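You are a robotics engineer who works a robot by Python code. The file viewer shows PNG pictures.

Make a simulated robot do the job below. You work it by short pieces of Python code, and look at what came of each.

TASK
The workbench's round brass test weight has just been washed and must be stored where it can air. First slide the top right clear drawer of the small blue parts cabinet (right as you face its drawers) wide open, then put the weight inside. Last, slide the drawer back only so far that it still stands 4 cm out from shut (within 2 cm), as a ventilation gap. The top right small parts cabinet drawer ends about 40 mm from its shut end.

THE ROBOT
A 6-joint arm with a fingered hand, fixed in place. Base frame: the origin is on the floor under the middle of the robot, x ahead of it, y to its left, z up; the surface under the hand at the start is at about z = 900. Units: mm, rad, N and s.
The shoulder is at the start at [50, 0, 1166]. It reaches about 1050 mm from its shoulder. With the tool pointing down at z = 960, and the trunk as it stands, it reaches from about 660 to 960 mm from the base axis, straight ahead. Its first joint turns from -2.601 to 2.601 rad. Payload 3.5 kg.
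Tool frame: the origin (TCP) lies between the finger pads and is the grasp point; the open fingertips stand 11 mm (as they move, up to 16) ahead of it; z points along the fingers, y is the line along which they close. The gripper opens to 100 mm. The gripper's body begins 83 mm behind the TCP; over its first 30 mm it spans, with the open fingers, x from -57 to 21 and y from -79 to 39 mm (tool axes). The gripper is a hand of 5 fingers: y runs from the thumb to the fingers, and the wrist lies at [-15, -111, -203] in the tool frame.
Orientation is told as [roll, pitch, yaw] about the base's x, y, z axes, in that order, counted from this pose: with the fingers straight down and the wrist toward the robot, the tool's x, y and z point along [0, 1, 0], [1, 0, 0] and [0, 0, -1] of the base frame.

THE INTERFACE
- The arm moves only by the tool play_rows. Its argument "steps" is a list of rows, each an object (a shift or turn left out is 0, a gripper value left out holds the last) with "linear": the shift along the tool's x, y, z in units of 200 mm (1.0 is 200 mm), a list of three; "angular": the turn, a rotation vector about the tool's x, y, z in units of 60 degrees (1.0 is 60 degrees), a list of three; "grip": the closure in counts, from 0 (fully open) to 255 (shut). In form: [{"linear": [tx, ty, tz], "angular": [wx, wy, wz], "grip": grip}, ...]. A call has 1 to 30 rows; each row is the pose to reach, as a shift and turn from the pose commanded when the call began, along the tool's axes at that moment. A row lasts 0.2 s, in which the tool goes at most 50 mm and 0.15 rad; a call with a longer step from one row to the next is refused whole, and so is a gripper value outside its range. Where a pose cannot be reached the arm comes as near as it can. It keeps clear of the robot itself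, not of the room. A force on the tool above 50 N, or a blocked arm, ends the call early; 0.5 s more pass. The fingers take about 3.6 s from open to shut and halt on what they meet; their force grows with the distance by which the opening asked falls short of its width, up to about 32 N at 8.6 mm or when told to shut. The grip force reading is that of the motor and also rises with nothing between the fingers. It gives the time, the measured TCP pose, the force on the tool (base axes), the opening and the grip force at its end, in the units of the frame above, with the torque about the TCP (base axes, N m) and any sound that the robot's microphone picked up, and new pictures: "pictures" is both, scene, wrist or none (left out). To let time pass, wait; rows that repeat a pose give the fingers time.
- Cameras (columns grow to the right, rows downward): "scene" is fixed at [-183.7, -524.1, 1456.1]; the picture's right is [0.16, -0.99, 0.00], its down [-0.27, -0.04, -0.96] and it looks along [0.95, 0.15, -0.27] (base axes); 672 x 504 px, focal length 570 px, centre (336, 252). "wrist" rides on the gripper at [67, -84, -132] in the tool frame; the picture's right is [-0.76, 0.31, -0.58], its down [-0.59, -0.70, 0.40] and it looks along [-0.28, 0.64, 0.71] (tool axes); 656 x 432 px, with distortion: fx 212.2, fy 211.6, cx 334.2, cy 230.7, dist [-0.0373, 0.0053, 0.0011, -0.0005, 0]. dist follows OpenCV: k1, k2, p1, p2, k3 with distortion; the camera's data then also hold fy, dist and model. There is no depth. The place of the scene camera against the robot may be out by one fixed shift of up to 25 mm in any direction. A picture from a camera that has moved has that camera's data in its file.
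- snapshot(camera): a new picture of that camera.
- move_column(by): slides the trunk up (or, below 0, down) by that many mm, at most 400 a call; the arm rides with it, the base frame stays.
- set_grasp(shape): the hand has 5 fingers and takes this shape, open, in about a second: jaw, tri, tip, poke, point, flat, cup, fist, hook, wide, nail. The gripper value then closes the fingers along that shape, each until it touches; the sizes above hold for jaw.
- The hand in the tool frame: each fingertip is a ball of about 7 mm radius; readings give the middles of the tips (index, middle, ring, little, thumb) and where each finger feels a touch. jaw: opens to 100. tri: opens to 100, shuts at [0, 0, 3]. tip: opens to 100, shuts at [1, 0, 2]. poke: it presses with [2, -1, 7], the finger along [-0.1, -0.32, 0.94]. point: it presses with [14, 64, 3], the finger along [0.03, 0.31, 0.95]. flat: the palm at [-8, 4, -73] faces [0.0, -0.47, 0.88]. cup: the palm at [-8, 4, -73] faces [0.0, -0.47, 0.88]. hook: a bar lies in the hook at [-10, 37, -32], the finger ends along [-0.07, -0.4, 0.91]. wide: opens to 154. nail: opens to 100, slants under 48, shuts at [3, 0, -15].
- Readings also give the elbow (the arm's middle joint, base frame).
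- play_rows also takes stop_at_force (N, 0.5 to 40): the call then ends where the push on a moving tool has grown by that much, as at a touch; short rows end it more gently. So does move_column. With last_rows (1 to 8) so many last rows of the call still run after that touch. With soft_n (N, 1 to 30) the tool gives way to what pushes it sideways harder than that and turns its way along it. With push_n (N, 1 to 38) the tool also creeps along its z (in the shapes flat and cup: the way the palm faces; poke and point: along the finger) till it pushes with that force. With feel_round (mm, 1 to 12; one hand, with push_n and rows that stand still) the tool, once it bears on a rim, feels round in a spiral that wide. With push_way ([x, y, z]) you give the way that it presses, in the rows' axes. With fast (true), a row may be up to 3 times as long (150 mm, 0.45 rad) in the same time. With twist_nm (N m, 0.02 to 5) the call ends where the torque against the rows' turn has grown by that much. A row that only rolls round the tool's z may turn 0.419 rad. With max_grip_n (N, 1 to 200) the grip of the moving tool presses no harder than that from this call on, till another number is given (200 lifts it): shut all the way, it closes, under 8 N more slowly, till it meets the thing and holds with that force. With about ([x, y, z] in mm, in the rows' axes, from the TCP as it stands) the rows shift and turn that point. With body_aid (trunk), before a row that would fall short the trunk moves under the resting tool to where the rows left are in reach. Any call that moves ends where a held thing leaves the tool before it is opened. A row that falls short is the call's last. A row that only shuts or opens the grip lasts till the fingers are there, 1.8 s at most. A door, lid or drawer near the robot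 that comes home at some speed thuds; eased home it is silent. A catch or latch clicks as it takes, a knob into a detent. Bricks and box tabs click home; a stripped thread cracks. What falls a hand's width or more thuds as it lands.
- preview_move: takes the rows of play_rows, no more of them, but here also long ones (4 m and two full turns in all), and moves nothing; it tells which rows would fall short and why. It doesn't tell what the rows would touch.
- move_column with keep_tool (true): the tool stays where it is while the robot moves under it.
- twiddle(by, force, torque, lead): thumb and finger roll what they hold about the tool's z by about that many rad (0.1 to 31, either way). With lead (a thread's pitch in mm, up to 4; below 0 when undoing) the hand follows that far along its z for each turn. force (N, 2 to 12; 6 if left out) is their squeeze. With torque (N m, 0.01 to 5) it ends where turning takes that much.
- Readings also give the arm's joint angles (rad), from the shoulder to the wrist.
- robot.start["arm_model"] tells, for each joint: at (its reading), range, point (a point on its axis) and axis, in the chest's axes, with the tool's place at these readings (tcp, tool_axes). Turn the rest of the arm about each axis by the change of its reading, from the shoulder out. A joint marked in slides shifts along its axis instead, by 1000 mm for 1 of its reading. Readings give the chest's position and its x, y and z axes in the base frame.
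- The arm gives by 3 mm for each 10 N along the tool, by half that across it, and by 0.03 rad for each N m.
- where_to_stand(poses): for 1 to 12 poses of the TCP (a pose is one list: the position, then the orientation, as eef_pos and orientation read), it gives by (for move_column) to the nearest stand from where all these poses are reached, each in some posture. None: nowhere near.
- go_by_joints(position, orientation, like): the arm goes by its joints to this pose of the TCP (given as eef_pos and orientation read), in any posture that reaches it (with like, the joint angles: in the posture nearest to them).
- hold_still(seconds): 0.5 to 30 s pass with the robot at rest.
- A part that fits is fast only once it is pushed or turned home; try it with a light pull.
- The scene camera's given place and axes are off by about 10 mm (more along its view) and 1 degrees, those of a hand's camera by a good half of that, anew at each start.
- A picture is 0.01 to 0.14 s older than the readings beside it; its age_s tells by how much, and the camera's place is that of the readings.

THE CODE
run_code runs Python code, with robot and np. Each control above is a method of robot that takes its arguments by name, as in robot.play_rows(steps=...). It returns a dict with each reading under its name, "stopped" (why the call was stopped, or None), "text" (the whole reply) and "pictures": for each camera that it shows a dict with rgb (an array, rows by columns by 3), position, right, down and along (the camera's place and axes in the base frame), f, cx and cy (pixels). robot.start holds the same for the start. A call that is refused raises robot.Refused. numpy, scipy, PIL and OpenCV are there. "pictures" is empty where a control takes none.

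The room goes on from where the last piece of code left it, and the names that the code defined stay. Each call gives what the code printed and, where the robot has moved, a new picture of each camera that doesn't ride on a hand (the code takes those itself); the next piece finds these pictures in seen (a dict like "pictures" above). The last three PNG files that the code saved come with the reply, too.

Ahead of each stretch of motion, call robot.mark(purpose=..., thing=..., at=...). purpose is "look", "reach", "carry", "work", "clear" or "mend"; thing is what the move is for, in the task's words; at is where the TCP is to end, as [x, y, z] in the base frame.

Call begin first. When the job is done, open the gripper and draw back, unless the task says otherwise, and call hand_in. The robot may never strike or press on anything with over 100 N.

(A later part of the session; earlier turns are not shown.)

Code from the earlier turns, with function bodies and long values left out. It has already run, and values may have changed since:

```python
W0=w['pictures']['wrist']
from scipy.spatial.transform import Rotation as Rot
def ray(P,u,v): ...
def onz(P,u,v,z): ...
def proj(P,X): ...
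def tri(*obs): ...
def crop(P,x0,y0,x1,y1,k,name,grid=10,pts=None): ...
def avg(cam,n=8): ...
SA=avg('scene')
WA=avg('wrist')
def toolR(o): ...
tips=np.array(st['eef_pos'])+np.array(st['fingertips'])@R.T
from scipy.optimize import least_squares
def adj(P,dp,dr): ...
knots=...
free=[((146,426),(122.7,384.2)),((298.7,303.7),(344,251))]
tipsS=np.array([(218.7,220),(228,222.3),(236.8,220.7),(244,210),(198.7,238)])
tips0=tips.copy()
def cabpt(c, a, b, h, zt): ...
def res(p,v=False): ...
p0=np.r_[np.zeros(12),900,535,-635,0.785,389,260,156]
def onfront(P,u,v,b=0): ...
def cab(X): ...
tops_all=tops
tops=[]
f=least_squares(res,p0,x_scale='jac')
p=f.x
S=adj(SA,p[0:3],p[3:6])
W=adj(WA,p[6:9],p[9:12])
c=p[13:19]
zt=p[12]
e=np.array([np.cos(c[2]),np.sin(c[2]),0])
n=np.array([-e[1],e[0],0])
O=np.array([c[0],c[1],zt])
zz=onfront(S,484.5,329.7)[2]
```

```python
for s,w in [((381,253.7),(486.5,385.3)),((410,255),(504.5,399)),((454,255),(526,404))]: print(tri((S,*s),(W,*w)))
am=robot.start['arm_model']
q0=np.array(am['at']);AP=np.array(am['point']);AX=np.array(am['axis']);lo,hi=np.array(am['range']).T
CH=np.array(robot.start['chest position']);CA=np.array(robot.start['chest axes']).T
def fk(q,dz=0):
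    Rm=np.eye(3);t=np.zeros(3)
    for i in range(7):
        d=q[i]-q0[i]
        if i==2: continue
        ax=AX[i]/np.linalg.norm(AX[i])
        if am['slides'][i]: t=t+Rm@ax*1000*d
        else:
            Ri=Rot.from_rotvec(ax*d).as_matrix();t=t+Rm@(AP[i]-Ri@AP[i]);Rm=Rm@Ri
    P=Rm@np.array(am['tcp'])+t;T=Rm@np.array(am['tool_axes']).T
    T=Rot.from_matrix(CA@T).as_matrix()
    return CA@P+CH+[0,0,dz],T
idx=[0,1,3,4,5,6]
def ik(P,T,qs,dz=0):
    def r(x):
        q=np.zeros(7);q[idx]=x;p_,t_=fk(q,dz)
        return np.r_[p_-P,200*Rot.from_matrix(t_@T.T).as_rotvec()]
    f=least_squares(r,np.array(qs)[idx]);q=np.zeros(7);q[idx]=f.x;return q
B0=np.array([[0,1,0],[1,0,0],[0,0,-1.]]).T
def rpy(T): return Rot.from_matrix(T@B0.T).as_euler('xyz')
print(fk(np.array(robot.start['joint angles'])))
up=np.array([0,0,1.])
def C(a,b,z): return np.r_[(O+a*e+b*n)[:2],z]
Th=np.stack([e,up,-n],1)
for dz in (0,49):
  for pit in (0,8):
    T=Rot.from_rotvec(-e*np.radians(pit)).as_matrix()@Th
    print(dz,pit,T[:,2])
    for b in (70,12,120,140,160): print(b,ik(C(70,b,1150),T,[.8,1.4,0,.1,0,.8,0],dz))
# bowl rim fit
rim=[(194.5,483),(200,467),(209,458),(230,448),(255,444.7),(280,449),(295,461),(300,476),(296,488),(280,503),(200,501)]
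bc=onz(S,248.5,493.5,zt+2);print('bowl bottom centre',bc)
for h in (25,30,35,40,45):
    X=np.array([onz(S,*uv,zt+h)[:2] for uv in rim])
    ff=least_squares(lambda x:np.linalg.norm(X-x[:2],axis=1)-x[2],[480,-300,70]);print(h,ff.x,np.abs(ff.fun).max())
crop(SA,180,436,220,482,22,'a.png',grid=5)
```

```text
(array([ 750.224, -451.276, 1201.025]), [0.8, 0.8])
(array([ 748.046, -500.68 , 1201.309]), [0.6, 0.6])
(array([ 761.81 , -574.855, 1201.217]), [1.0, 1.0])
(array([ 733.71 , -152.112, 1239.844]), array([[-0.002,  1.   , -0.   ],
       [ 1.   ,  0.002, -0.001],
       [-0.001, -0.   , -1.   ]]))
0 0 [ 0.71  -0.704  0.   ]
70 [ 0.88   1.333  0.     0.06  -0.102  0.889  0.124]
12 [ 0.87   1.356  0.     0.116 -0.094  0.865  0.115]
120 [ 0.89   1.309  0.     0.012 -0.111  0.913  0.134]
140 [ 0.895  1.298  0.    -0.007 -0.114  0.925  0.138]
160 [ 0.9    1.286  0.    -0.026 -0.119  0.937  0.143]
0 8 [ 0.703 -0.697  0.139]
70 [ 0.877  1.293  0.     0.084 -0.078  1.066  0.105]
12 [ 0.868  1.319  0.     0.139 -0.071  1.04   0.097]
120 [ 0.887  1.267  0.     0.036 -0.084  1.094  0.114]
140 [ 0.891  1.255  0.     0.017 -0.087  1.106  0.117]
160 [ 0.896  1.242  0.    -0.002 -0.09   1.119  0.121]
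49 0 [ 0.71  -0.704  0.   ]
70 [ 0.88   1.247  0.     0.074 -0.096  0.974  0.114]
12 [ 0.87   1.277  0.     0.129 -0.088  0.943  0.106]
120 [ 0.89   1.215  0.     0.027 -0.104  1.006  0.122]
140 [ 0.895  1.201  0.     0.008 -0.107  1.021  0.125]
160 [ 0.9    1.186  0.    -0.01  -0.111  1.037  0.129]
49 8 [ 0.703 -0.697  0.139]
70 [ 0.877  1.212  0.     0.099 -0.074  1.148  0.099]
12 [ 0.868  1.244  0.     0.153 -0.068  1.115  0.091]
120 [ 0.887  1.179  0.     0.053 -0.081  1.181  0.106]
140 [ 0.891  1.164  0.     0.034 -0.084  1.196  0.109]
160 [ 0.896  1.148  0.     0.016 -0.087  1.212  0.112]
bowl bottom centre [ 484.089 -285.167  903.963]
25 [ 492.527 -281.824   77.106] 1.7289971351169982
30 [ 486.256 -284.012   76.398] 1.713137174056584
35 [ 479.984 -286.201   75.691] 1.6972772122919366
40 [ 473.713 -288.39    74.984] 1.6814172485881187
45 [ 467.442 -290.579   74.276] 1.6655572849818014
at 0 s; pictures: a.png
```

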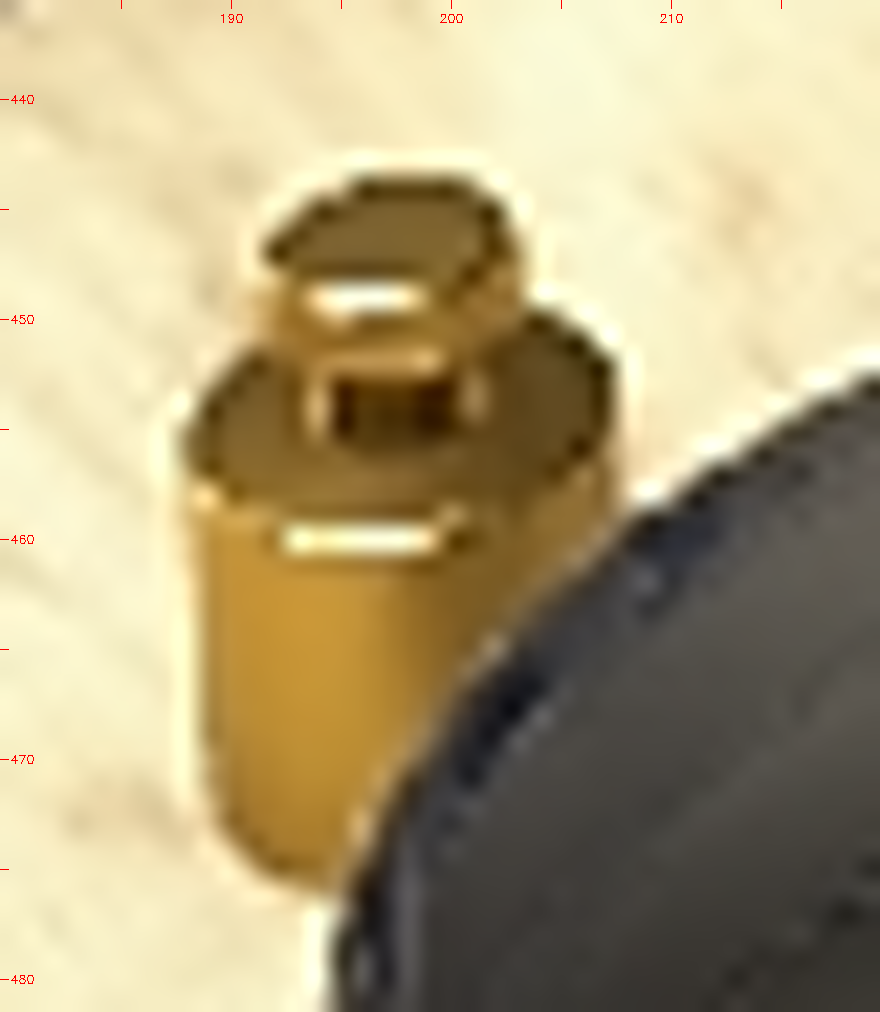

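```python
last=robot.start
def cur(): return np.array(last['eef_pos'],float),toolR(last['orientation'])
def rows_for(poses,grips=None,base=None):
    P0,T0=base if base is not None else cur();rows=[]
    for i,(P,T) in enumerate(poses):
        r={'linear':[float(x) for x in T0.T@(P-P0)/200],'angular':[float(x) for x in Rot.from_matrix(T0.T@T).as_rotvec()/np.radians(60)]}
        if grips is not None and grips[i] is not None: r['grip']=int(round(grips[i]))
        rows.append(r)
    return rows
def steps(poses,base=None):
    ps=[base if base is not None else cur()]+list(poses)
    return np.array([[np.linalg.norm(b[0]-a[0]),Rot.from_matrix(a[1].T@b[1]).magnitude()] for a,b in zip(ps,ps[1:])])
def show(r):
    print(r['text']);print('cab',cab(np.array(r['eef_pos'])))
def go(poses,grips=None,base=None,**kw):
    global last
    last=robot.play_rows(steps=rows_for(poses,grips,base),**kw);show(last);return last
Tp=Rot.from_rotvec(-e*np.radians(5)).as_matrix()@Th
if Tp[2,2]<0: Tp=Rot.from_rotvec(e*np.radians(5)).as_matrix()@Th
Ppre=C(76,65,1149)
qs=np.array(robot.start['joint angles']);qe=ik(Ppre,Tp,[.8,1.4,0,.1,0,.8,0]);print(qe,Tp)
qm=np.array([0.95,1.95,0,0.0,0.0,-1.2,0.0])
def bez(t): return (1-t)**2*qs+2*t*(1-t)*qm+t*t*qe
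off=cur()[0]-fk(qs)[0]
def path1(t):
    P,T=fk(bez(t));return P+off*(1-t),T
for t in np.linspace(0,1,11):
    P,T=path1(t);cam=P+T@[67,-84,-132];wr=P+T@[-15,-111,-203]
    print(round(t,1),bez(t),cab(P),cab(P+T@[-11,57,11]),cab(wr),cam)
# wrist camera in the tool frame
P_,T_=cur();camP=T_.T@(W0['position']-P_);camM=T_.T@np.stack([W0['right'],W0['down'],W0['along']],1)
def wcam(P,T):
    Q=dict(W0);Q['position']=P+T@camP;Q['right'],Q['down'],Q['along']=(T@camM).T;return Q
for t in (.3,.4,.5):
    Q=wcam(*path1(t));print(t,proj(Q,np.array([[526,-190,920],[343,-364,902],[428,-448,902],[330,-700,1220.]])).round().tolist())
```

```text
[ 0.866  1.307  0.     0.079 -0.075  1.     0.098] [[ 0.704 -0.062  0.708]
 [ 0.71   0.061 -0.701]
 [ 0.     0.996  0.087]]
0.0 [ 0.284  2.005  0.     0.178  0.173 -1.382 -0.264] [ 481.686  199.374 1239.   ] [ 514.086  151.206 1227.993] [ 392.925  267.559 1442.045] [ 652.396  -86.163 1370.966]
0.1 [ 0.41   1.988  0.     0.145  0.139 -1.325 -0.213] [ 392.643  170.862 1219.07 ] [ 415.608  117.203 1209.89 ] [ 315.437  260.129 1418.634] [ 620.088 -153.611 1348.056]
0.2 [ 0.52   1.959  0.     0.117  0.108 -1.228 -0.165] [ 315.228  146.308 1199.694] [ 328.905   89.097 1194.144] [ 250.342  258.905 1391.702] [ 591.109 -211.116 1322.586]
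0.3 [ 0.616  1.919  0.     0.094  0.078 -1.091 -0.121] [ 247.639  122.711 1182.286] [ 252.684   63.842 1182.159] [ 196.425  260.542 1361.548] [ 566.278 -261.209 1295.463]
0.4 [ 0.697  1.867  0.     0.077  0.05  -0.914 -0.079] [ 188.759   98.844 1168.212] [ 186.299   40.23  1175.233] [ 152.429  262.75  1328.118] [ 545.893 -305.325 1267.313]
0.5 [ 0.763  1.803  0.     0.064  0.024 -0.696 -0.042] [ 138.576   74.997 1158.583] [ 130.173   18.66  1174.284] [ 117.29   264.097 1291.033] [ 530.037 -343.817 1238.411]
0.6 [ 0.813  1.727  0.     0.057  0.001 -0.437 -0.007] [  98.283   52.85  1153.926] [  85.862    1.026 1179.441] [  90.272  263.878 1249.624] [ 518.69  -376.015 1208.577]
0.7 [ 0.849  1.64   0.     0.055 -0.021 -0.139  0.024] [  70.025   35.494 1153.736] [  55.699   -9.278 1189.53 ] [  71.015  262.053 1202.98 ] [ 511.647 -400.329 1177.049]
0.8 [ 0.87   1.541  0.     0.058 -0.041  0.2    0.052] [  56.222   27.526 1155.961] [  41.977   -7.329 1201.494] [  59.523  259.277 1150.022] [ 508.258 -414.419 1142.361]
0.9 [ 0.875  1.43   0.     0.066 -0.059  0.58   0.077] [  58.446   35.014 1156.517] [  45.681   13.148 1209.901] [  56.069  256.99  1089.614] [ 507.052 -415.501 1102.269]
1.0 [ 0.866  1.307  0.     0.079 -0.075  1.     0.098] [  76.   65. 1149.] [  65.      59.01  1206.742] [  61.     257.553 1020.73 ] [ 505.354 -400.858 1053.815]
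0.3 [[-44.0, 509.0], [181.0, 710.0], [273.0, 495.0], [676.0, 578.0]]
0.4 [[-2269.0, 1971.0], [35.0, 1116.0], [242.0, 527.0], [637.0, 485.0]]
0.5 [[6379421.0, -4106519.0], [-11148.0, 34899.0], [187.0, 633.0], [616.0, 434.0]]
at 0 s; pictures: none, as the robot has not moved
```

```python
Ps,Ts=cur()
def path1(t):
    # wrist joints go evenly; TCP follows a gentle curve that ends along the drawer's axis
    Pm=C(100,135,1160)
    Pt=(1-t)**2*Ps+2*t*(1-t)*Pm+t*t*Ppre
    s=min(1,t/0.95);s=1-(1-s)**1.0
    q=qs+(qe-qs)*s
    def r(x):
        qq=q.copy();qq[[0,1,3]]=x;return fk(qq)[0]+off*(1-t)-Pt
    q[[0,1,3]]=least_squares(r,q[[0,1,3]]).x
    return Pt,fk(q)[1],q
for t in np.linspace(0,1,11):
    P,T,q=path1(t);wr=P+T@[-15,-111,-203]
    print(round(t,1),q,cab(P),cab(P+T@[-11,57-35*t,11]),cab(wr))
```

```text
0.0 [ 0.284  2.005  0.     0.178  0.173 -1.382 -0.264] [ 481.686  199.374 1239.   ] [ 514.086  151.206 1227.993] [ 392.925  267.559 1442.045]
0.1 [ 0.379  1.986  0.     0.097  0.147 -1.131 -0.226] [ 408.926  186.443 1223.88 ] [ 431.159  135.374 1225.251] [ 314.7    306.878 1398.156]
0.2 [ 0.467  1.939  0.     0.035  0.121 -0.881 -0.188] [ 343.319  173.399 1210.12 ] [ 355.675  123.675 1220.931] [ 256.524  335.695 1351.123]
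0.3 [ 0.547  1.868  0.    -0.007  0.095 -0.63  -0.15 ] [ 284.866  160.243 1197.72 ] [ 288.891  114.612 1215.208] [ 212.889  353.165 1304.281]
0.4 [ 0.618  1.78   0.    -0.031  0.068 -0.379 -0.112] [ 233.567  146.975 1186.68 ] [ 231.267  106.919 1208.618] [ 179.006  360.437 1258.874]
0.5 [ 0.68   1.682  0.    -0.041  0.042 -0.129 -0.074] [ 189.422  133.593 1177.   ] [ 182.756   99.724 1201.712] [ 151.419  359.164 1214.799]
0.6 [ 0.735  1.583  0.    -0.036  0.016  0.122 -0.035] [ 152.43  120.1  1168.68] [ 143.063   92.483 1194.902] [ 127.893  350.632 1171.451]
0.7 [ 0.781  1.489  0.    -0.02  -0.01   0.373  0.003] [ 122.592  106.494 1161.72 ] [ 111.812   84.873 1188.452] [ 107.098  335.4   1128.298]
0.8 [ 0.82   1.404  0.     0.008 -0.036  0.624  0.041] [  99.907   92.775 1156.12 ] [  88.636   76.692 1182.526] [  88.33   313.215 1085.219]
0.9 [ 0.85   1.335  0.     0.048 -0.062  0.874  0.079] [  84.377   78.944 1151.88 ] [  73.212   67.795 1177.243] [  71.362  283.094 1042.755]
1.0 [ 0.866  1.307  0.     0.079 -0.075  1.     0.098] [  76.   65. 1149.] [  65.      55.959 1171.875] [  61.     257.553 1020.73 ]
at 0 s; pictures: none, as the robot has not moved
```

```python
from scipy.interpolate import PchipInterpolator as PI, CubicSpline
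sl=PI([0,.15,.3,.5,.7,.85,1],[qs[3],.085,.028,.006,.012,.035,qe[3]])
def path1(t):
    q=qs+(qe-qs)*t
    q[3]=sl(t);q[0]=qs[0]+(qe[0]-qs[0])*(t+0.25*t*(1-t))
    zt_=Ps[2]+(Ppre[2]-Ps[2])*(t+0.6*t*(1-t))
    def r(x):
        qq=q.copy();qq[1]=x[0];return (fk(qq)[0]+off*(1-t))[2]-zt_
    q[1]=least_squares(r,[q[1]]).x[0]
    P,T=fk(q);return P+off*(1-t),T,q
for t in np.linspace(0,1,11):
    P,T,q=path1(t);wr=P+T@[-15,-111,-203]
    print(round(t,1),q,cab(P),cab(P+T@[-11,57-35*t,14]),cab(wr))
def ease(N,a=0.2):
    t=np.linspace(0,1,1001);v=np.minimum(1,np.minimum(t,1-t)/a+0.12);s=np.cumsum(v);s=(s-s[0])/(s[-1]-s[0])
    return np.interp(np.arange(1,N+1)/N,t,s)
ts=ease(22);poses=[path1(t)[:2] for t in ts];grips=[175*t for t in ts]
print(steps(poses).max(0))
print(robot.preview_move(steps=rows_for(poses,grips))['text'])
```

```text
0.0 [ 0.284  2.005  0.     0.178  0.173 -1.382 -0.264] [ 481.686  199.374 1239.   ] [ 514.083  151.205 1224.993] [ 392.925  267.559 1442.045]
0.1 [ 0.355  1.982  0.     0.111  0.148 -1.144 -0.228] [ 428.099  183.558 1225.14 ] [ 451.989  132.545 1222.672] [ 331.985  298.885 1401.823]
0.2 [ 0.424  1.935  0.     0.062  0.123 -0.906 -0.192] [ 377.906  164.534 1212.36 ] [ 393.217  114.142 1218.937] [ 285.009  318.649 1358.557]
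0.3 [ 0.489  1.869  0.     0.028  0.098 -0.668 -0.155] [ 330.247  143.852 1200.66 ] [ 337.864   96.474 1213.949] [ 247.547  327.994 1314.71 ]
0.4 [ 0.552  1.787  0.     0.013  0.074 -0.429 -0.119] [ 285.795  118.98  1190.04 ] [ 287.078   76.087 1208.055] [ 217.01   324.845 1271.547]
0.5 [ 0.611  1.7    0.     0.006  0.049 -0.191 -0.083] [ 242.726   98.312 1180.5  ] [ 239.151   60.748 1201.792] [ 188.867  318.646 1228.536]
0.6 [ 0.668  1.611  0.     0.008  0.024  0.047 -0.047] [ 202.105   81.777 1172.04 ] [ 195.078   49.876 1195.406] [ 162.251  309.766 1185.735]
0.7 [ 0.722  1.524  0.     0.012 -0.001  0.285 -0.011] [ 164.404   74.522 1164.66 ] [ 155.141   48.238 1189.086] [ 136.22   303.655 1143.241]
0.8 [ 0.773  1.442  0.     0.025 -0.026  0.523  0.026] [ 130.953   69.769 1158.36 ] [ 120.437   48.774 1182.99 ] [ 111.148  293.624 1101.339]
0.9 [ 0.821  1.368  0.     0.047 -0.051  0.761  0.062] [ 101.665   67.326 1153.14 ] [  90.639   51.116 1177.284] [  86.361  279.229 1060.307]
1.0 [ 0.866  1.307  0.     0.079 -0.075  1.     0.098] [  76.   65. 1149.] [  65.      52.971 1172.136] [  61.     257.553 1020.73 ]
[29.668  0.121]
every row is in reach
fingertips at the last pose, as now bent (base frame): [[546.0, -528.0, 1204.0], [536.0, -543.0, 1207.0], [522.0, -552.0, 1206.0], [496.0, -549.0, 1200.0], [550.0, -542.0, 1092.0]]
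at 0 s; pictures: scene
```

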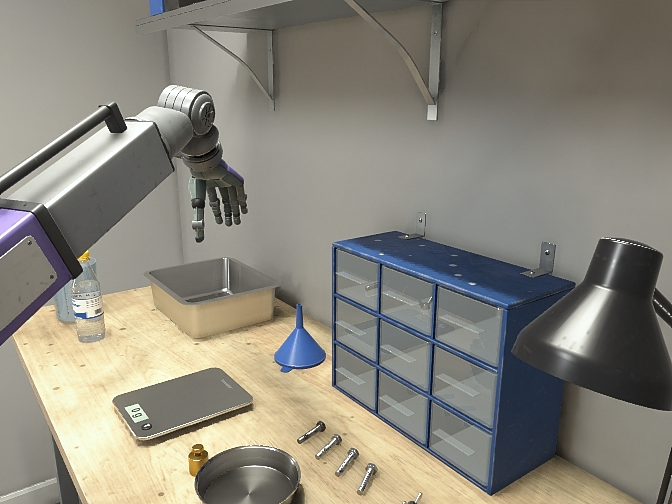

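```python
robot.mark(purpose='reach',thing='top right clear drawer of the small blue parts cabinet',at=[float(x) for x in C(76,12,1149)])
r=go(poses,grips)
S1=avg('scene');W1=avg('wrist');L1=last
crop(S1,300,200,560,480,4,'a.png')
crop(W1,0,0,656,432,2,'b.png',grid=20)
```

```text
time_s: 5.6
eef_pos: [544.4, -535.2, 1150.9]
orientation: [3.14, -1.49, 2.361]
contact_force: [0.6, -0.1, 0.7]
moment: [-0.02, -0.01, 0.01]
grip_width: 31.8
gripper_force: 0.0
shape: jaw
fingertips: [[5.8, 22.6, 3.4], [-11.0, 22.5, 4.6], [-26.6, 24.2, 1.2], [-43.2, 24.7, -12.3], [-0.5, -23.2, 2.6]]
joint angles: [0.869, 1.311, 0.0, 0.075, -0.08, 0.991, 0.103]
elbow: [333.3, -337.0, 1048.5]
joints allow a turn about the tool's z of: [2.793, -2.793]
trunk travel left (down, up): [-661.0, 49.0]
chest position: [0.5, -0.7, 1164.9]
chest axes: [[1.0, 0.0, -0.0003], [0.0, 1.0, 0.0004], [0.0003, -0.0004, 1.0]]
cab [  75.055   66.883 1150.9  ]
at 6 s; pictures: scene, a.png, b.png
```

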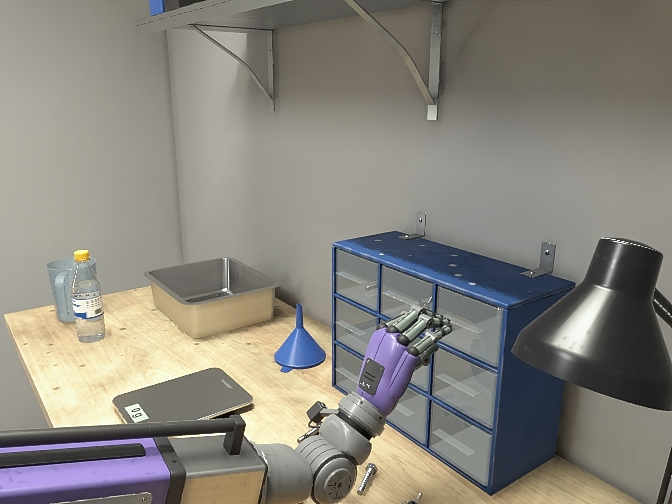

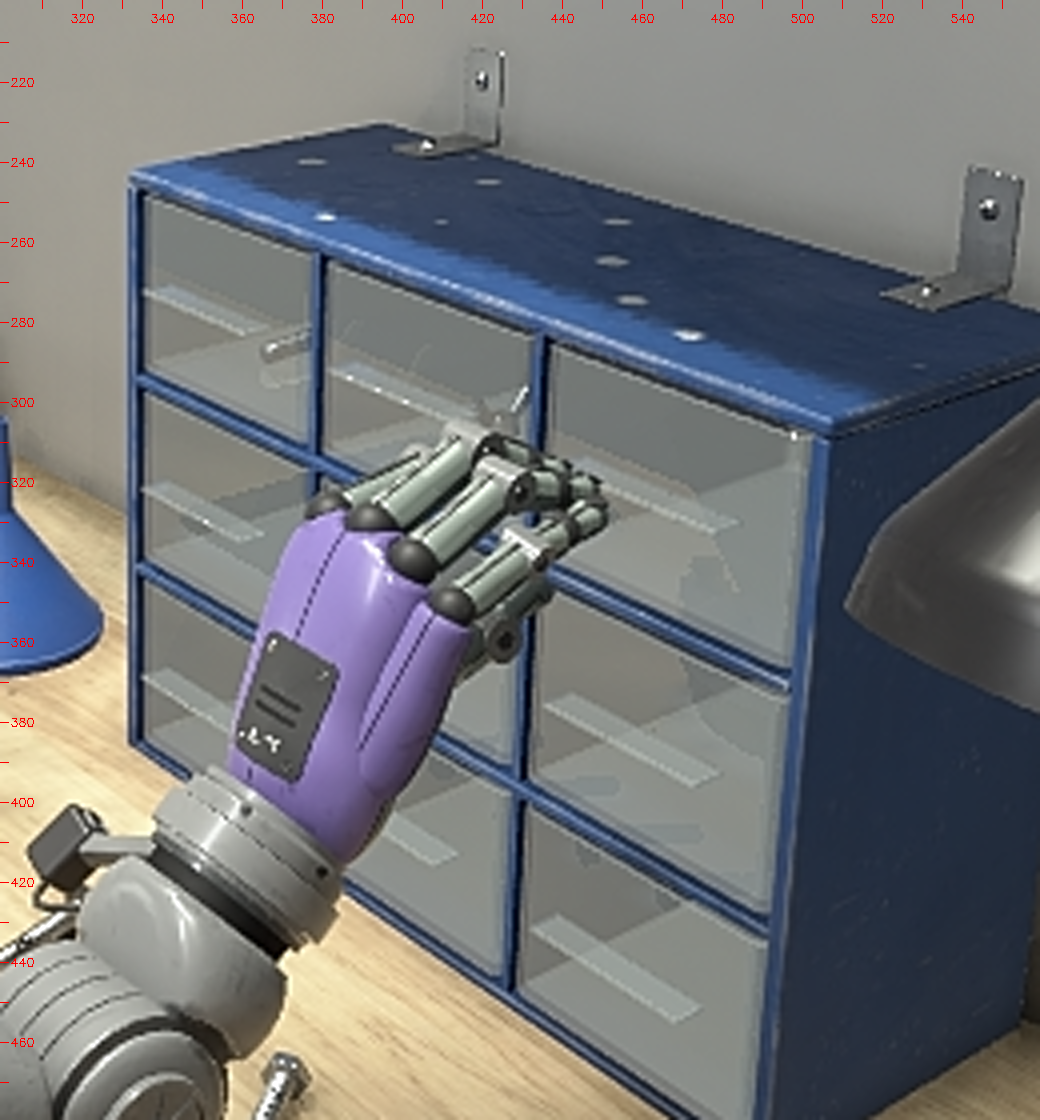

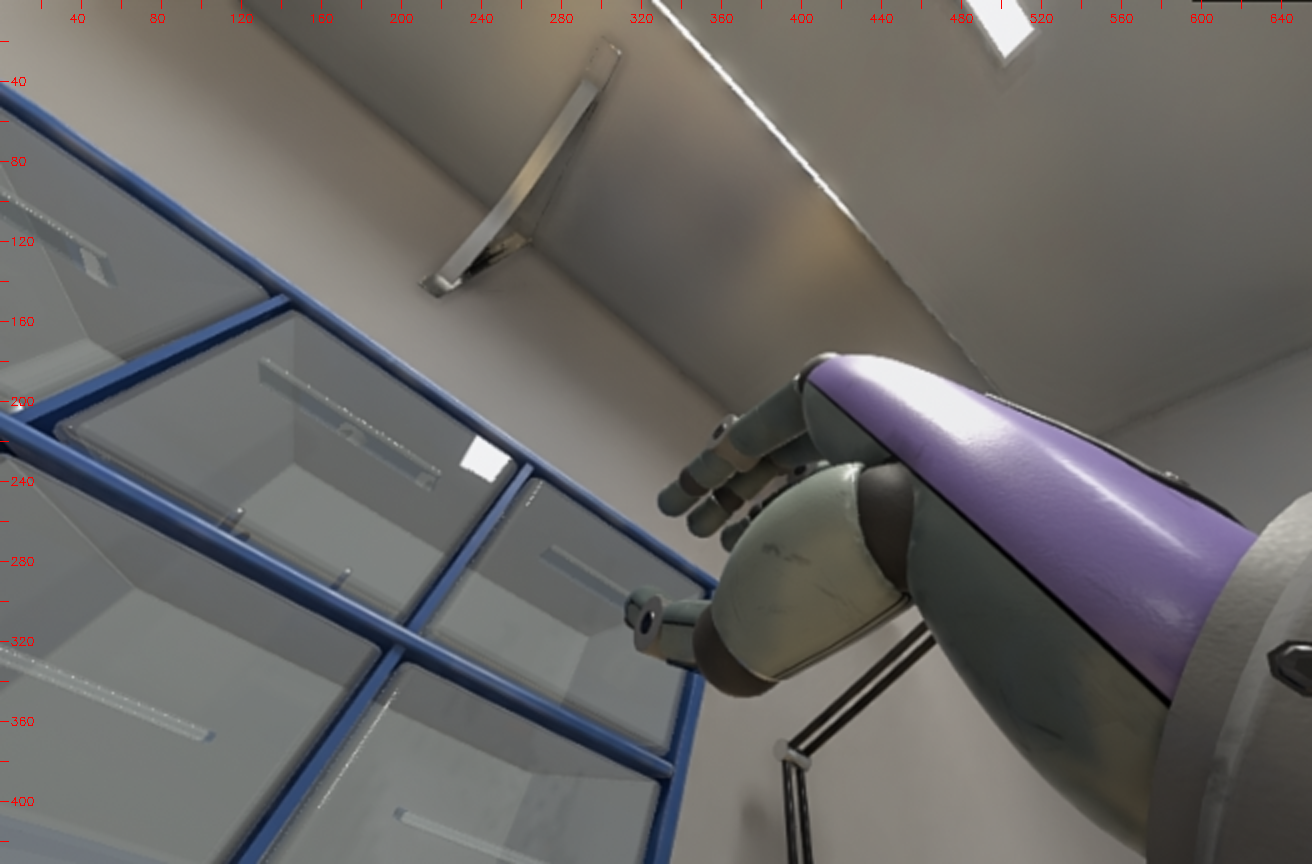

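```python
Wa=adj(W1,p[6:9],p[9:12])
cw=(c[3]-5)/3
pts=[]
for k in range(3):
    for a in (34,107):
        for b in (0,15): pts.append(C(a+k*cw-2.5,b,1150))
P1,T1=cur();tips1=P1+np.array(L1['fingertips'])@T1.T
def enh(P,g=2.0,o=100):
    return np.clip((P['rgb'].astype(float)-o)*g+128,0,255).astype(np.uint8)
crop(enh(W1),190,220,380,400,7,'a.png',pts=np.r_[proj(Wa,np.array(pts)),proj(Wa,tips1)])
crop(enh(W1),0,110,240,260,6,'b.png',pts=proj(Wa,np.array(pts)))
crop(enh(SA,2,130),325,235,505,380,8,'c.png',pts=proj(S,np.array(pts)))
print(T1.T@(W1['position']-P1),camP)
```

```text
[  66.924  -85.842 -130.671] [  66.683  -85.667 -131.367]
at 6 s; pictures: a.png, b.png, c.png
```

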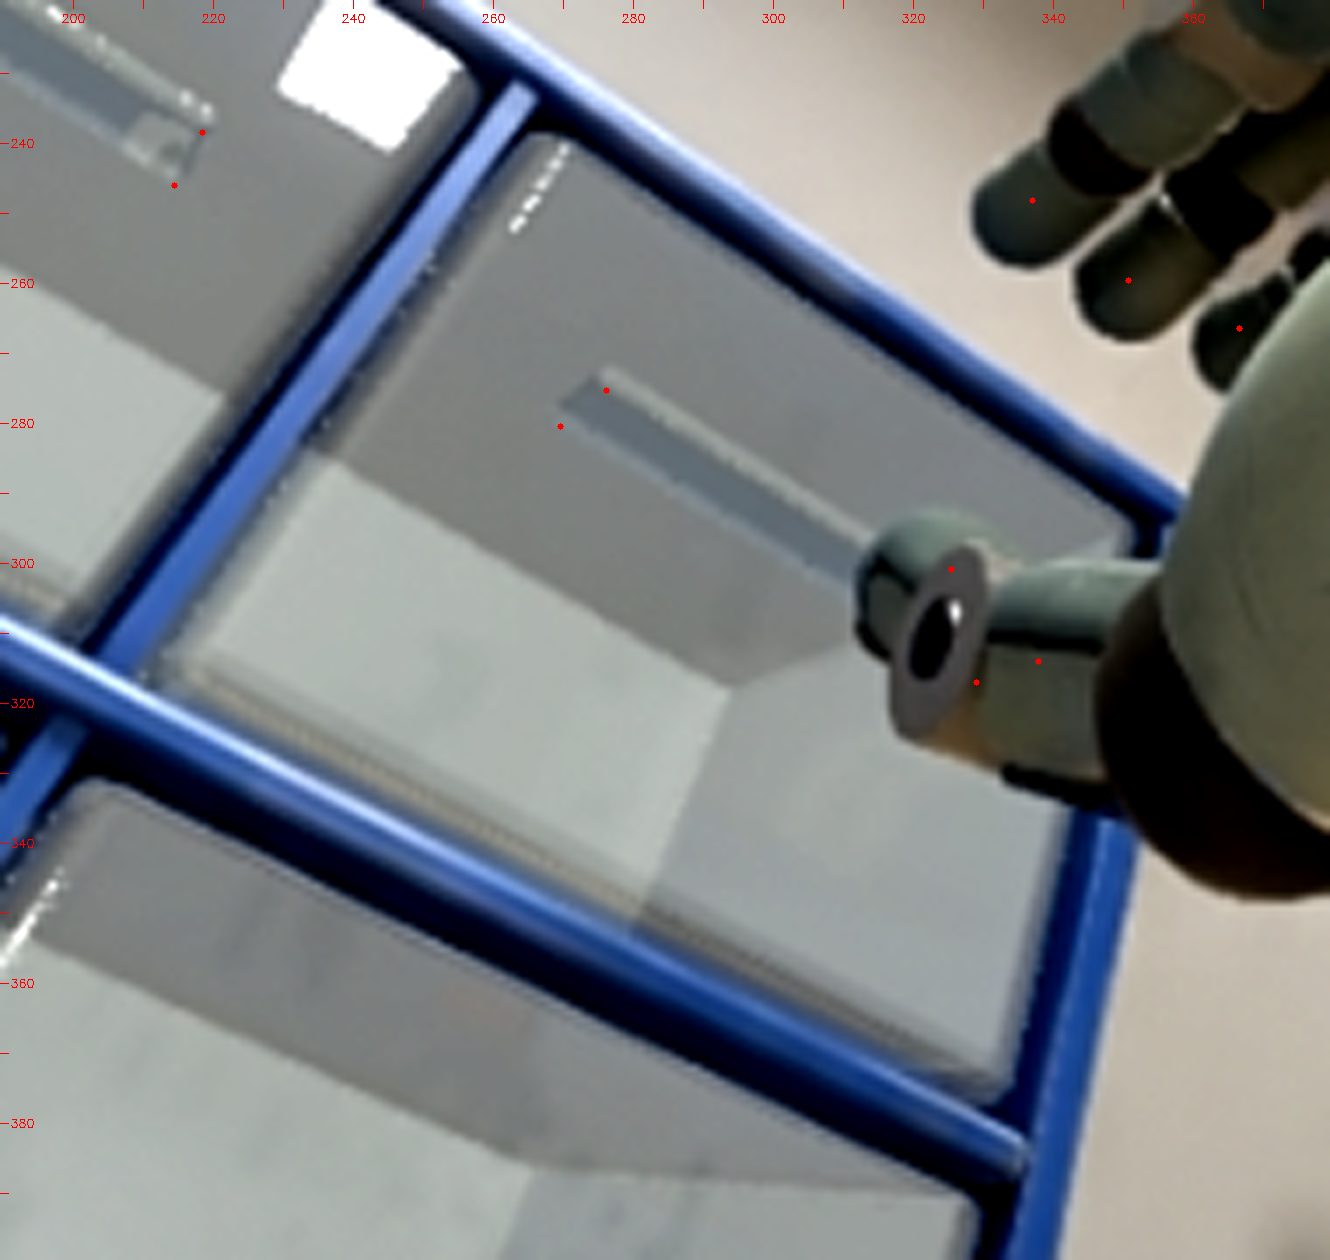

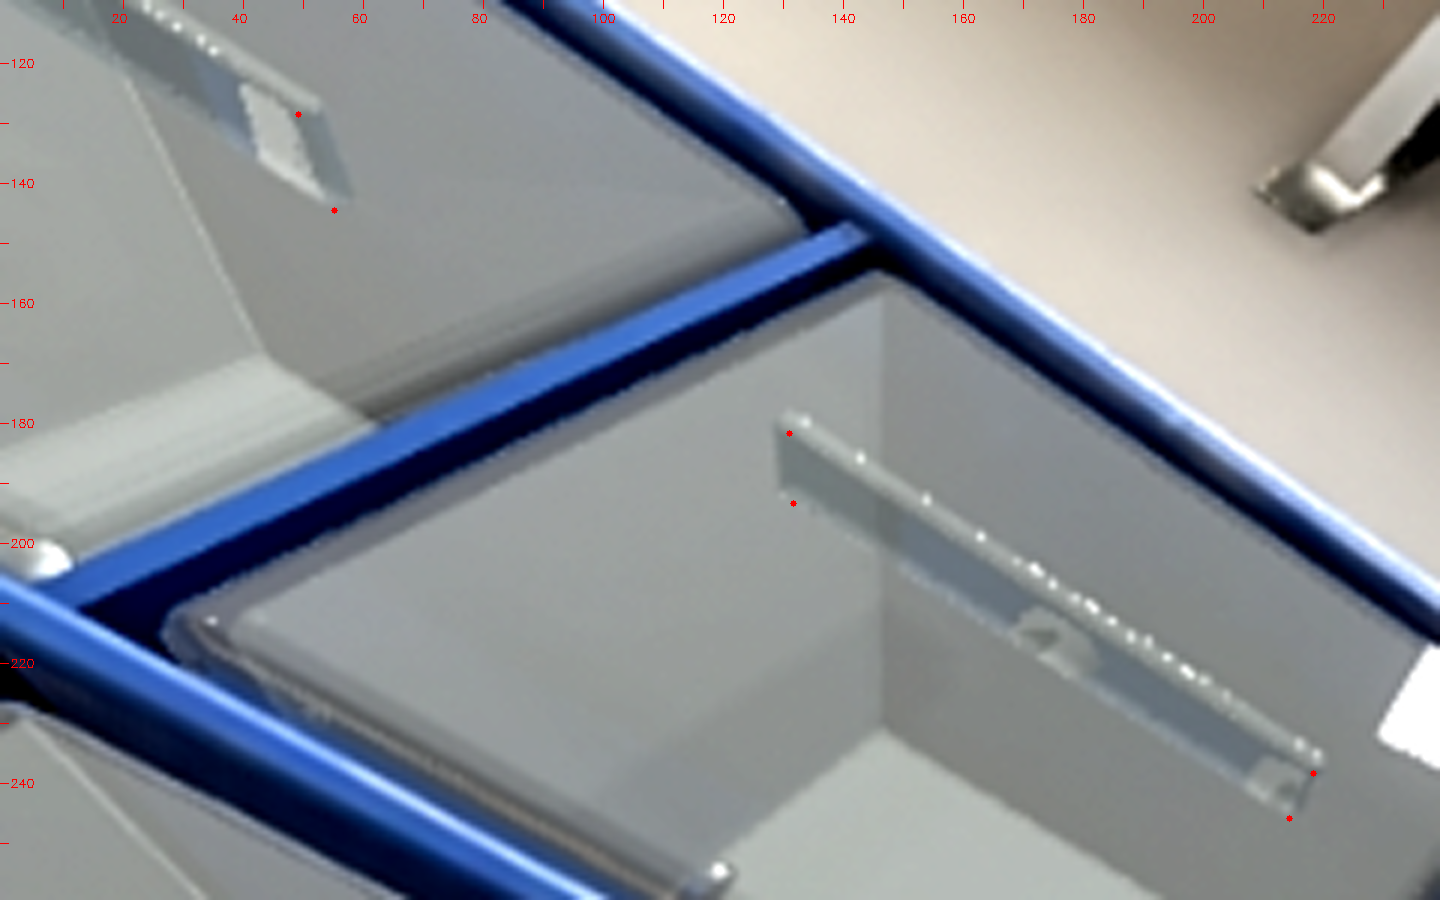

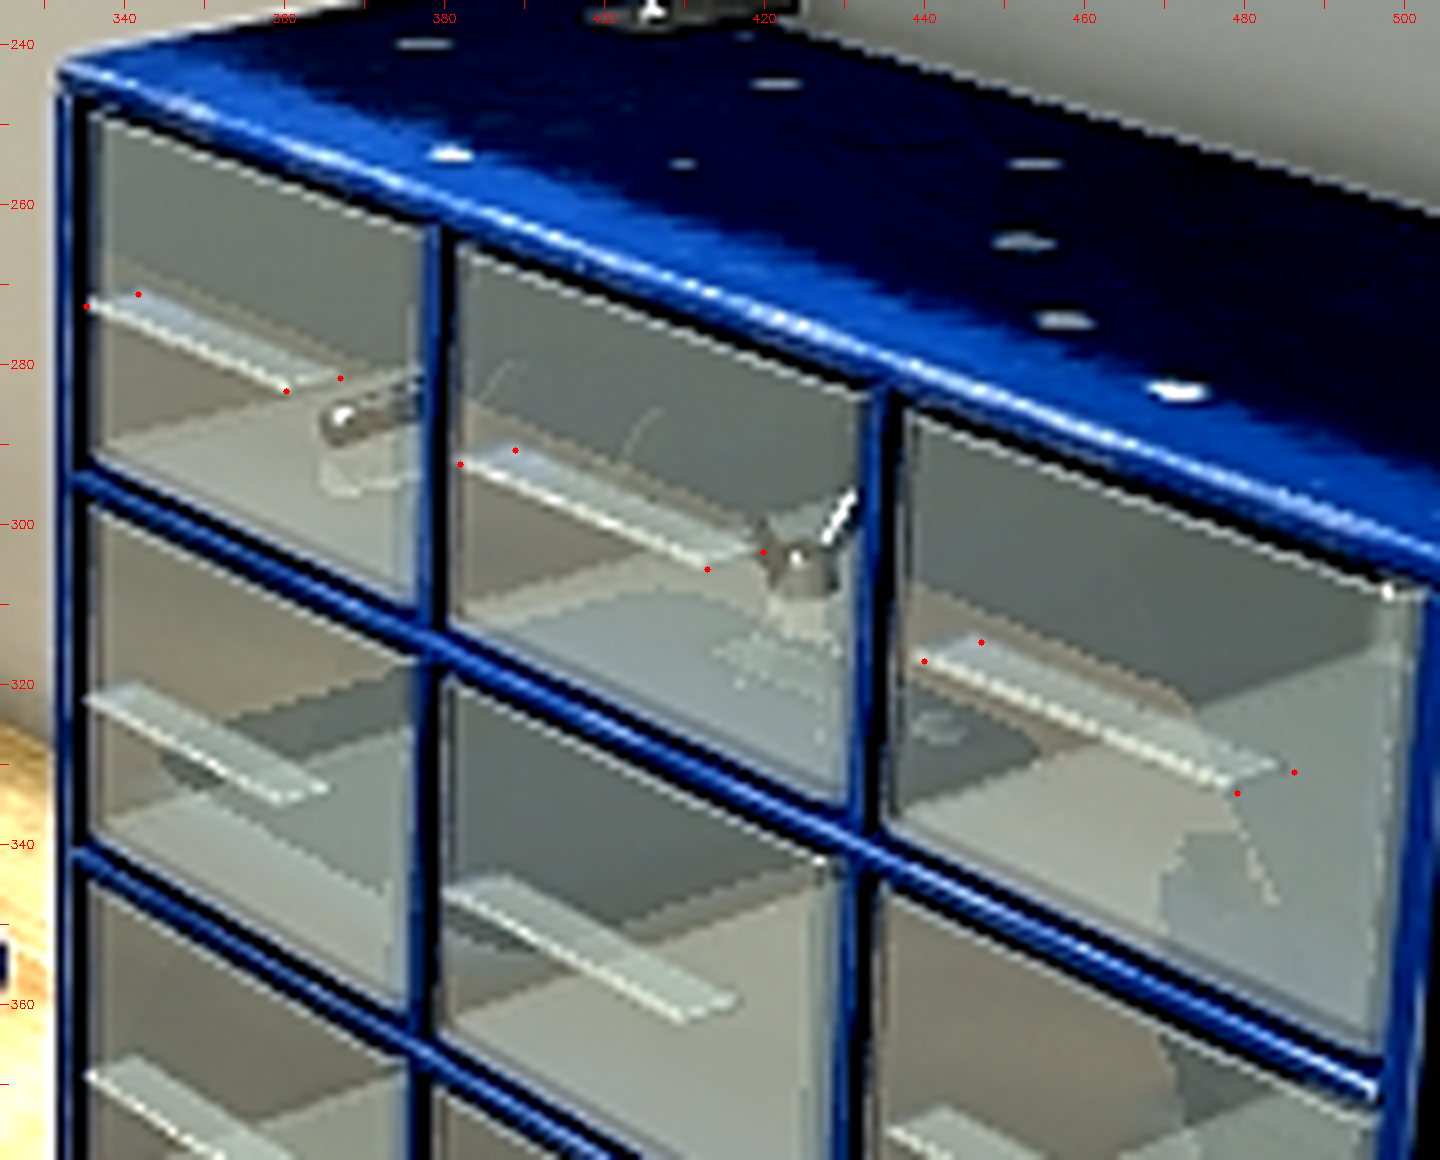

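```python
# (camera, column, side(+1 left), outer?, height offset in half thicknesses, u, v)
tabobs=[('S',0,1,1,0,438.5,316.5),('S',0,-1,1,0,478,332.6),('S',0,-1,0,0,484.5,330),('S',0,1,0,.7,445.7,314.2),
('S',1,1,1,0,381.3,292.3),('S',1,-1,1,0,412.3,304.8),('S',1,1,0,.7,388.5,290.3),('S',2,1,1,0,335.2,272.5),('S',2,-1,1,0,360.3,282.8),('S',2,-1,0,0,367,281.3),('S',2,1,0,.7,341.7,271),
('1',0,1,1,0,275.5,273),('1',0,1,0,0,269,277.5),('1',1,1,1,0,129.8,179),('1',1,1,0,-1,130,191.5),('1',1,-1,1,0,220,236.5),('1',1,-1,0,-1,216,245),('1',2,-1,1,0,53,126.5),('1',2,-1,0,0,58.5,143),
('0',2,-1,1,0,439.5,389.5),('0',2,-1,0,0,444,384.5),('0',2,1,1,0,418.5,337)]
free=free[:2]+[((381,253.7),(486.5,385.3)),((410,255),(504.5,399)),((454,255),(526,404))]
def res2(x,v=False):
    p=x[:19];a0,pit,hw,b0,b1,h=x[19:25];c=p[13:19]
    cams={'S':adj(SA,p[:3],p[3:6]),'0':adj(WA,p[6:9],p[9:12]),'1':adj(W1,p[6:9]+x[25:28],p[9:12]+x[28:31])}
    r=[]
    for cam,k,sd,out,ho,u,vv in tabobs:
        X=cabpt(c,a0+k*pit+sd*hw,b1 if out else b0,h+ho*1.3,p[12]);r.append((proj(cams[cam],X)[0]-(u,vv))/0.7)
    r.append((proj(cams['1'],tips1[:3])-np.array([(336.3,249.5),(350.8,260.3),(367.3,268)])).ravel()/1.2)
    r+= [x[25:28]/0.7,x[28:31]/0.003]
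    if v: print(np.round(np.concatenate(r),1))
    return np.concatenate([res(p)]+r)
f2=least_squares(res2,np.r_[p,70,130,36,0,15,249,np.zeros(6)],x_scale='jac');x=f2.x;print(x);print(np.sqrt(np.diag(np.linalg.inv(f2.jac.T@f2.jac))));res2(x,True);print(f2.cost)
p=x[:19];S=adj(SA,p[0:3],p[3:6]);c=p[13:19];zt=p[12]
e=np.array([np.cos(c[2]),np.sin(c[2]),0]);n=np.array([-e[1],e[0],0]);O=np.array([c[0],c[1],zt])
print('tab z',zt+x[24],'tcp',cab(cur()[0]))
```

```text
[  -6.447  -14.169  -10.176   -0.006    0.002   -0.      -0.289    0.064    4.336    0.009    0.002    0.005  901.865  539.592 -634.77     0.788
  395.535  296.556  157.801   68.786  128.53    36.991    2.543   17.083  249.889   -0.057   -0.262    0.159    0.001   -0.      -0.002]
[2.989 2.326 2.644 0.002 0.003 0.002 0.986 0.91  0.72  0.004 0.003 0.002 1.12  1.458 1.345 0.003 1.575 1.284 1.499 1.056 0.507 0.214 0.937 0.917
 1.078 0.588 0.594 0.664 0.003 0.003 0.003]
[-0.  -0.5  0.   0.4  0.7  0.5 -0.4 -1.2 -0.  -0.5  0.4  0.6 -0.8 -0.9 -0.2 -0.1  0.3  0.6  0.1  0.4 -0.4 -0.7  0.1 -0.8  0.1  0.2  1.6 -0.7  0.1
 -0.6  0.   0.3 -1.4  0.4 -0.6  1.1 -0.3  0.1 -0.1  0.6 -0.5 -0.4 -0.2  0.5  0.6 -0.5  0.1  0.1 -0.3 -0.5 -0.1 -0.4  0.2  0.4 -0.1 -0.5]
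18.90474327703383
tab z 1151.7542248246682 tcp [  74.012   66.779 1150.9  ]
at 6 s; pictures: none, as the robot has not moved
```

```python
def line(P1,T1=None,N=8,base=None,a=0.3):
    P0,T0=base if base is not None else cur()
    if T1 is None: T1=T0
    rv=Rot.from_matrix(T0.T@T1).as_rotvec()
    return [(P0+(P1-P0)*s,T0@Rot.from_rotvec(rv*s).as_matrix()) for s in ease(N,a)]
ps=line(C(74,14,1151.5),N=8)
r=go(ps,list(np.linspace(178,205,8)),stop_at_force=3)
S2=avg('scene',4);W2=avg('wrist',6);L2=last
def Wc(Wx): return adj(Wx,p[6:9],p[9:12])
tabp=np.array([C(x[19]+k*x[20]+s*x[21],b,zt+x[24]) for k in (0,1) for s in (-1,1) for b in x[22:24]])
crop(enh(W2),220,190,400,350,7,'a.png',pts=proj(Wc(W2),tabp))
crop(S2,400,270,520,390,8,'b.png')
```

```text
time_s: 8.6
eef_pos: [582.2, -571.1, 1151.3]
orientation: [-3.14, -1.491, 2.36]
contact_force: [0.1, -0.6, 0.9]
moment: [-0.01, -0.02, 0.0]
grip_width: 19.0
gripper_force: 0.1
shape: jaw
fingertips: [[4.8, 16.3, 4.2], [-10.7, 16.6, 4.0], [-28.3, 17.3, 0.0], [-43.0, 18.4, -12.1], [-0.2, -16.4, 3.2]]
joint angles: [0.86, 1.333, 0.0, 0.124, -0.072, 0.965, 0.094]
elbow: [368.9, -371.1, 1049.2]
joints allow a turn about the tool's z of: [2.793, -2.793]
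trunk travel left (down, up): [-661.0, 49.0]
chest position: [0.6, -0.8, 1165.0]
chest axes: [[1.0, 0.0, -0.0003], [0.0, 1.0, 0.0004], [0.0003, -0.0004, 1.0]]
stopped in row 8: the force on the tool changed by as much as was asked; the commanded pose now lies on the row's line, as far along as the tool got
cab [  75.195   14.661 1151.3  ]
at 9 s; pictures: scene, a.png, b.png
```

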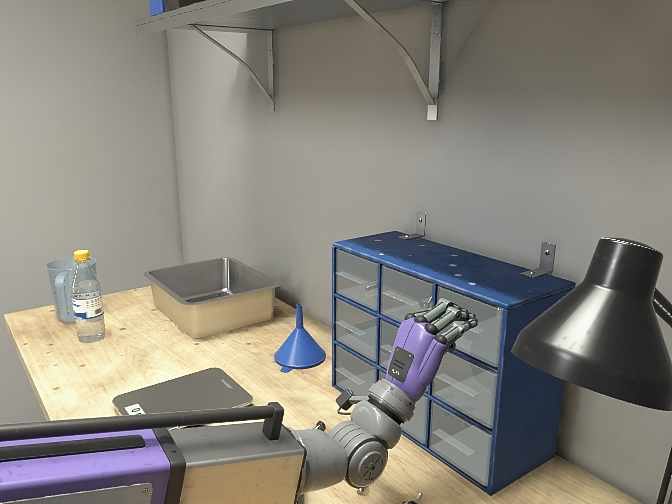

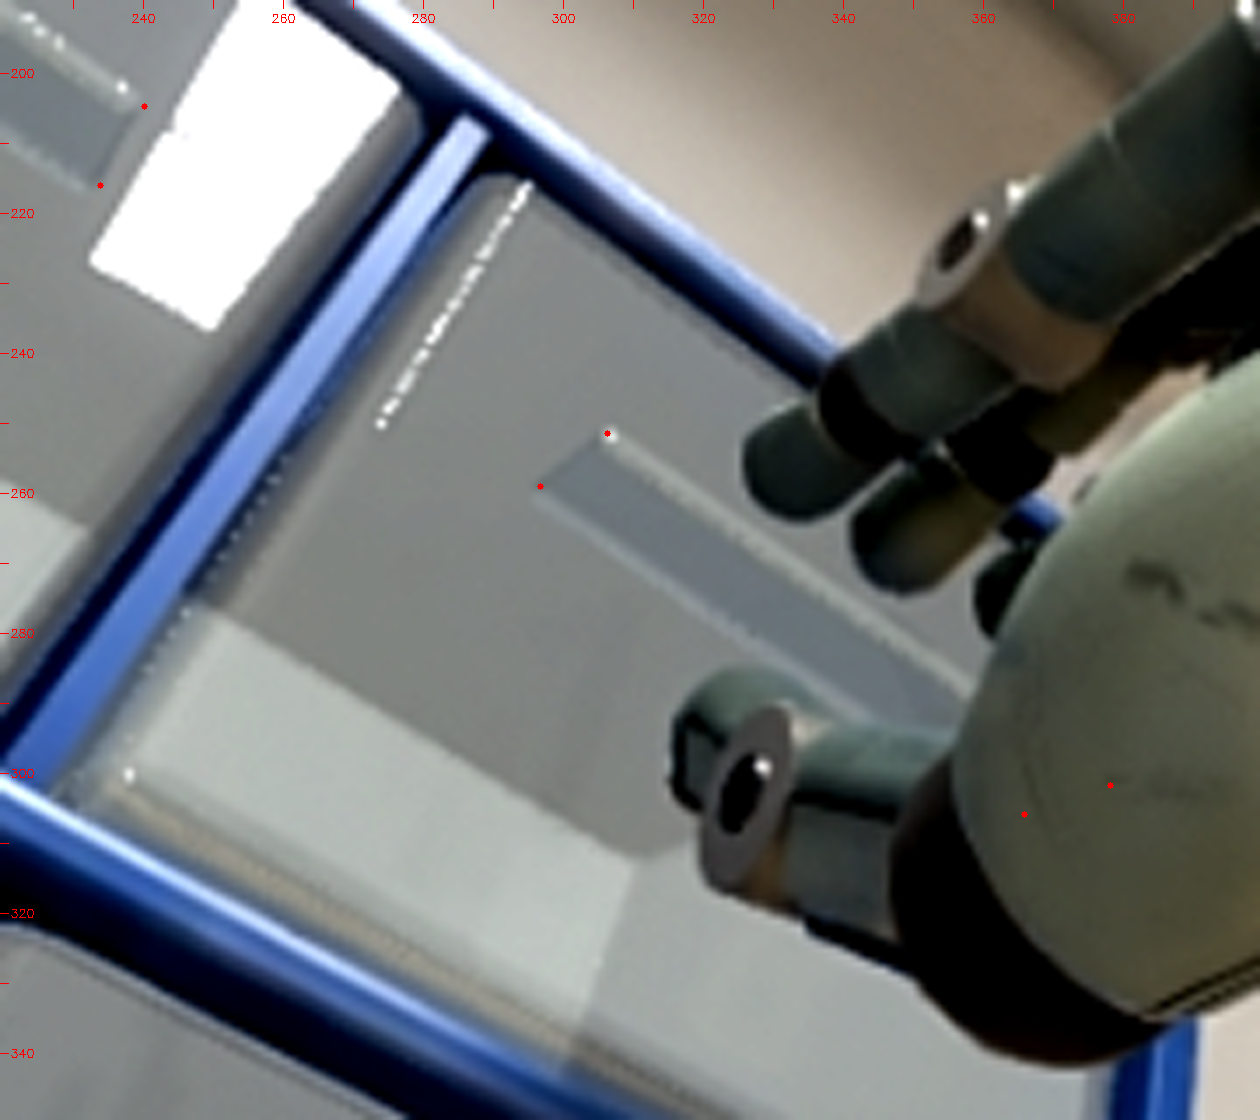

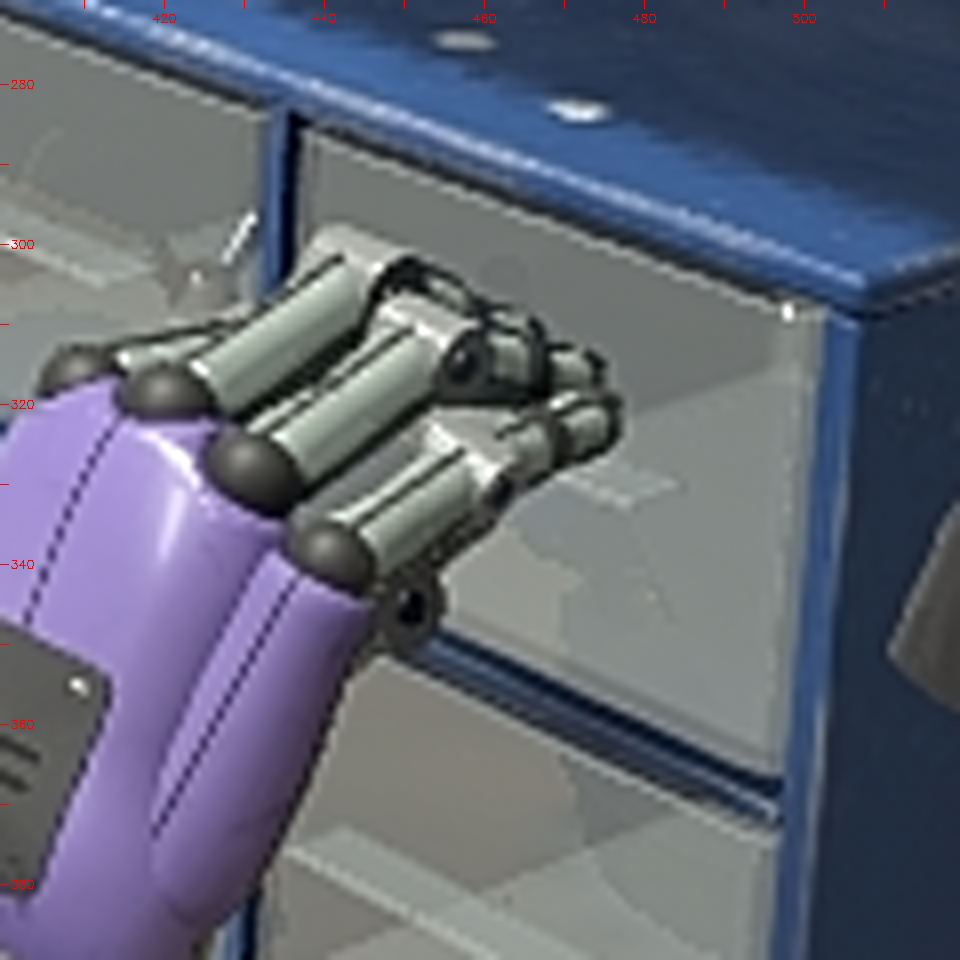

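```python
last=robot.play_rows(steps=[{'grip':255}],max_grip_n=20);show(last)
W3=avg('wrist',4)
crop(enh(W3),220,190,400,350,6,'a.png',pts=proj(Wc(W3),tabp))
Pg,Tg=cur()
print(robot.preview_move(steps=rows_for([(Pg+n*d,Tg) for d in (100,120,130,140,150,160)]))['text'])
```

```text
time_s: 10.3
eef_pos: [580.9, -571.6, 1151.0]
orientation: [-3.105, -1.492, 2.324]
contact_force: [0.0, -1.7, 2.6]
mean force: [-0.17, 0.36, 1.01]
moment: [-0.05, 0.08, -0.05]
grip_width: 3.1
gripper_force: 19.9
shape: jaw
fingertips: [[4.6, 5.6, 1.2], [-9.6, 4.8, 4.1], [-26.1, 5.6, 0.7], [-43.3, 3.6, -13.2], [0.2, -7.0, 1.9]]
touch: [[4.9, 2.0, 1.3], [-9.7, 1.2, 3.5], [-26.8, 1.2, -0.6], -, [-0.3, -1.7, 1.6]]
joint angles: [0.862, 1.335, 0.0, 0.126, -0.075, 0.967, 0.094]
elbow: [368.9, -371.1, 1049.2]
joints allow a turn about the tool's z of: [2.793, -2.793]
trunk travel left (down, up): [-661.0, 49.0]
chest position: [0.5, -0.7, 1165.0]
chest axes: [[1.0, 0.0, -0.0003], [0.0, 1.0, 0.0003], [0.0003, -0.0003, 1.0]]
cab [  73.924   15.231 1151.   ]
would fall short: row 4, 5, 6 (row 4: joint 3 at its end (1 is at the shoulder); short by 12.0 mm and 0.0 rad; the last pose is in reach with the trunk moved by -400.0 mm; with body_aid the robot looks for a place from which the rows are in reach)
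fingertips at the last pose, as now bent (base frame): [[471.0, -456.0, 1155.0], [463.0, -469.0, 1156.0], [449.0, -479.0, 1155.0], [428.0, -480.0, 1151.0], [469.0, -461.0, 1143.0]]
at 10 s; pictures: scene, a.png
```

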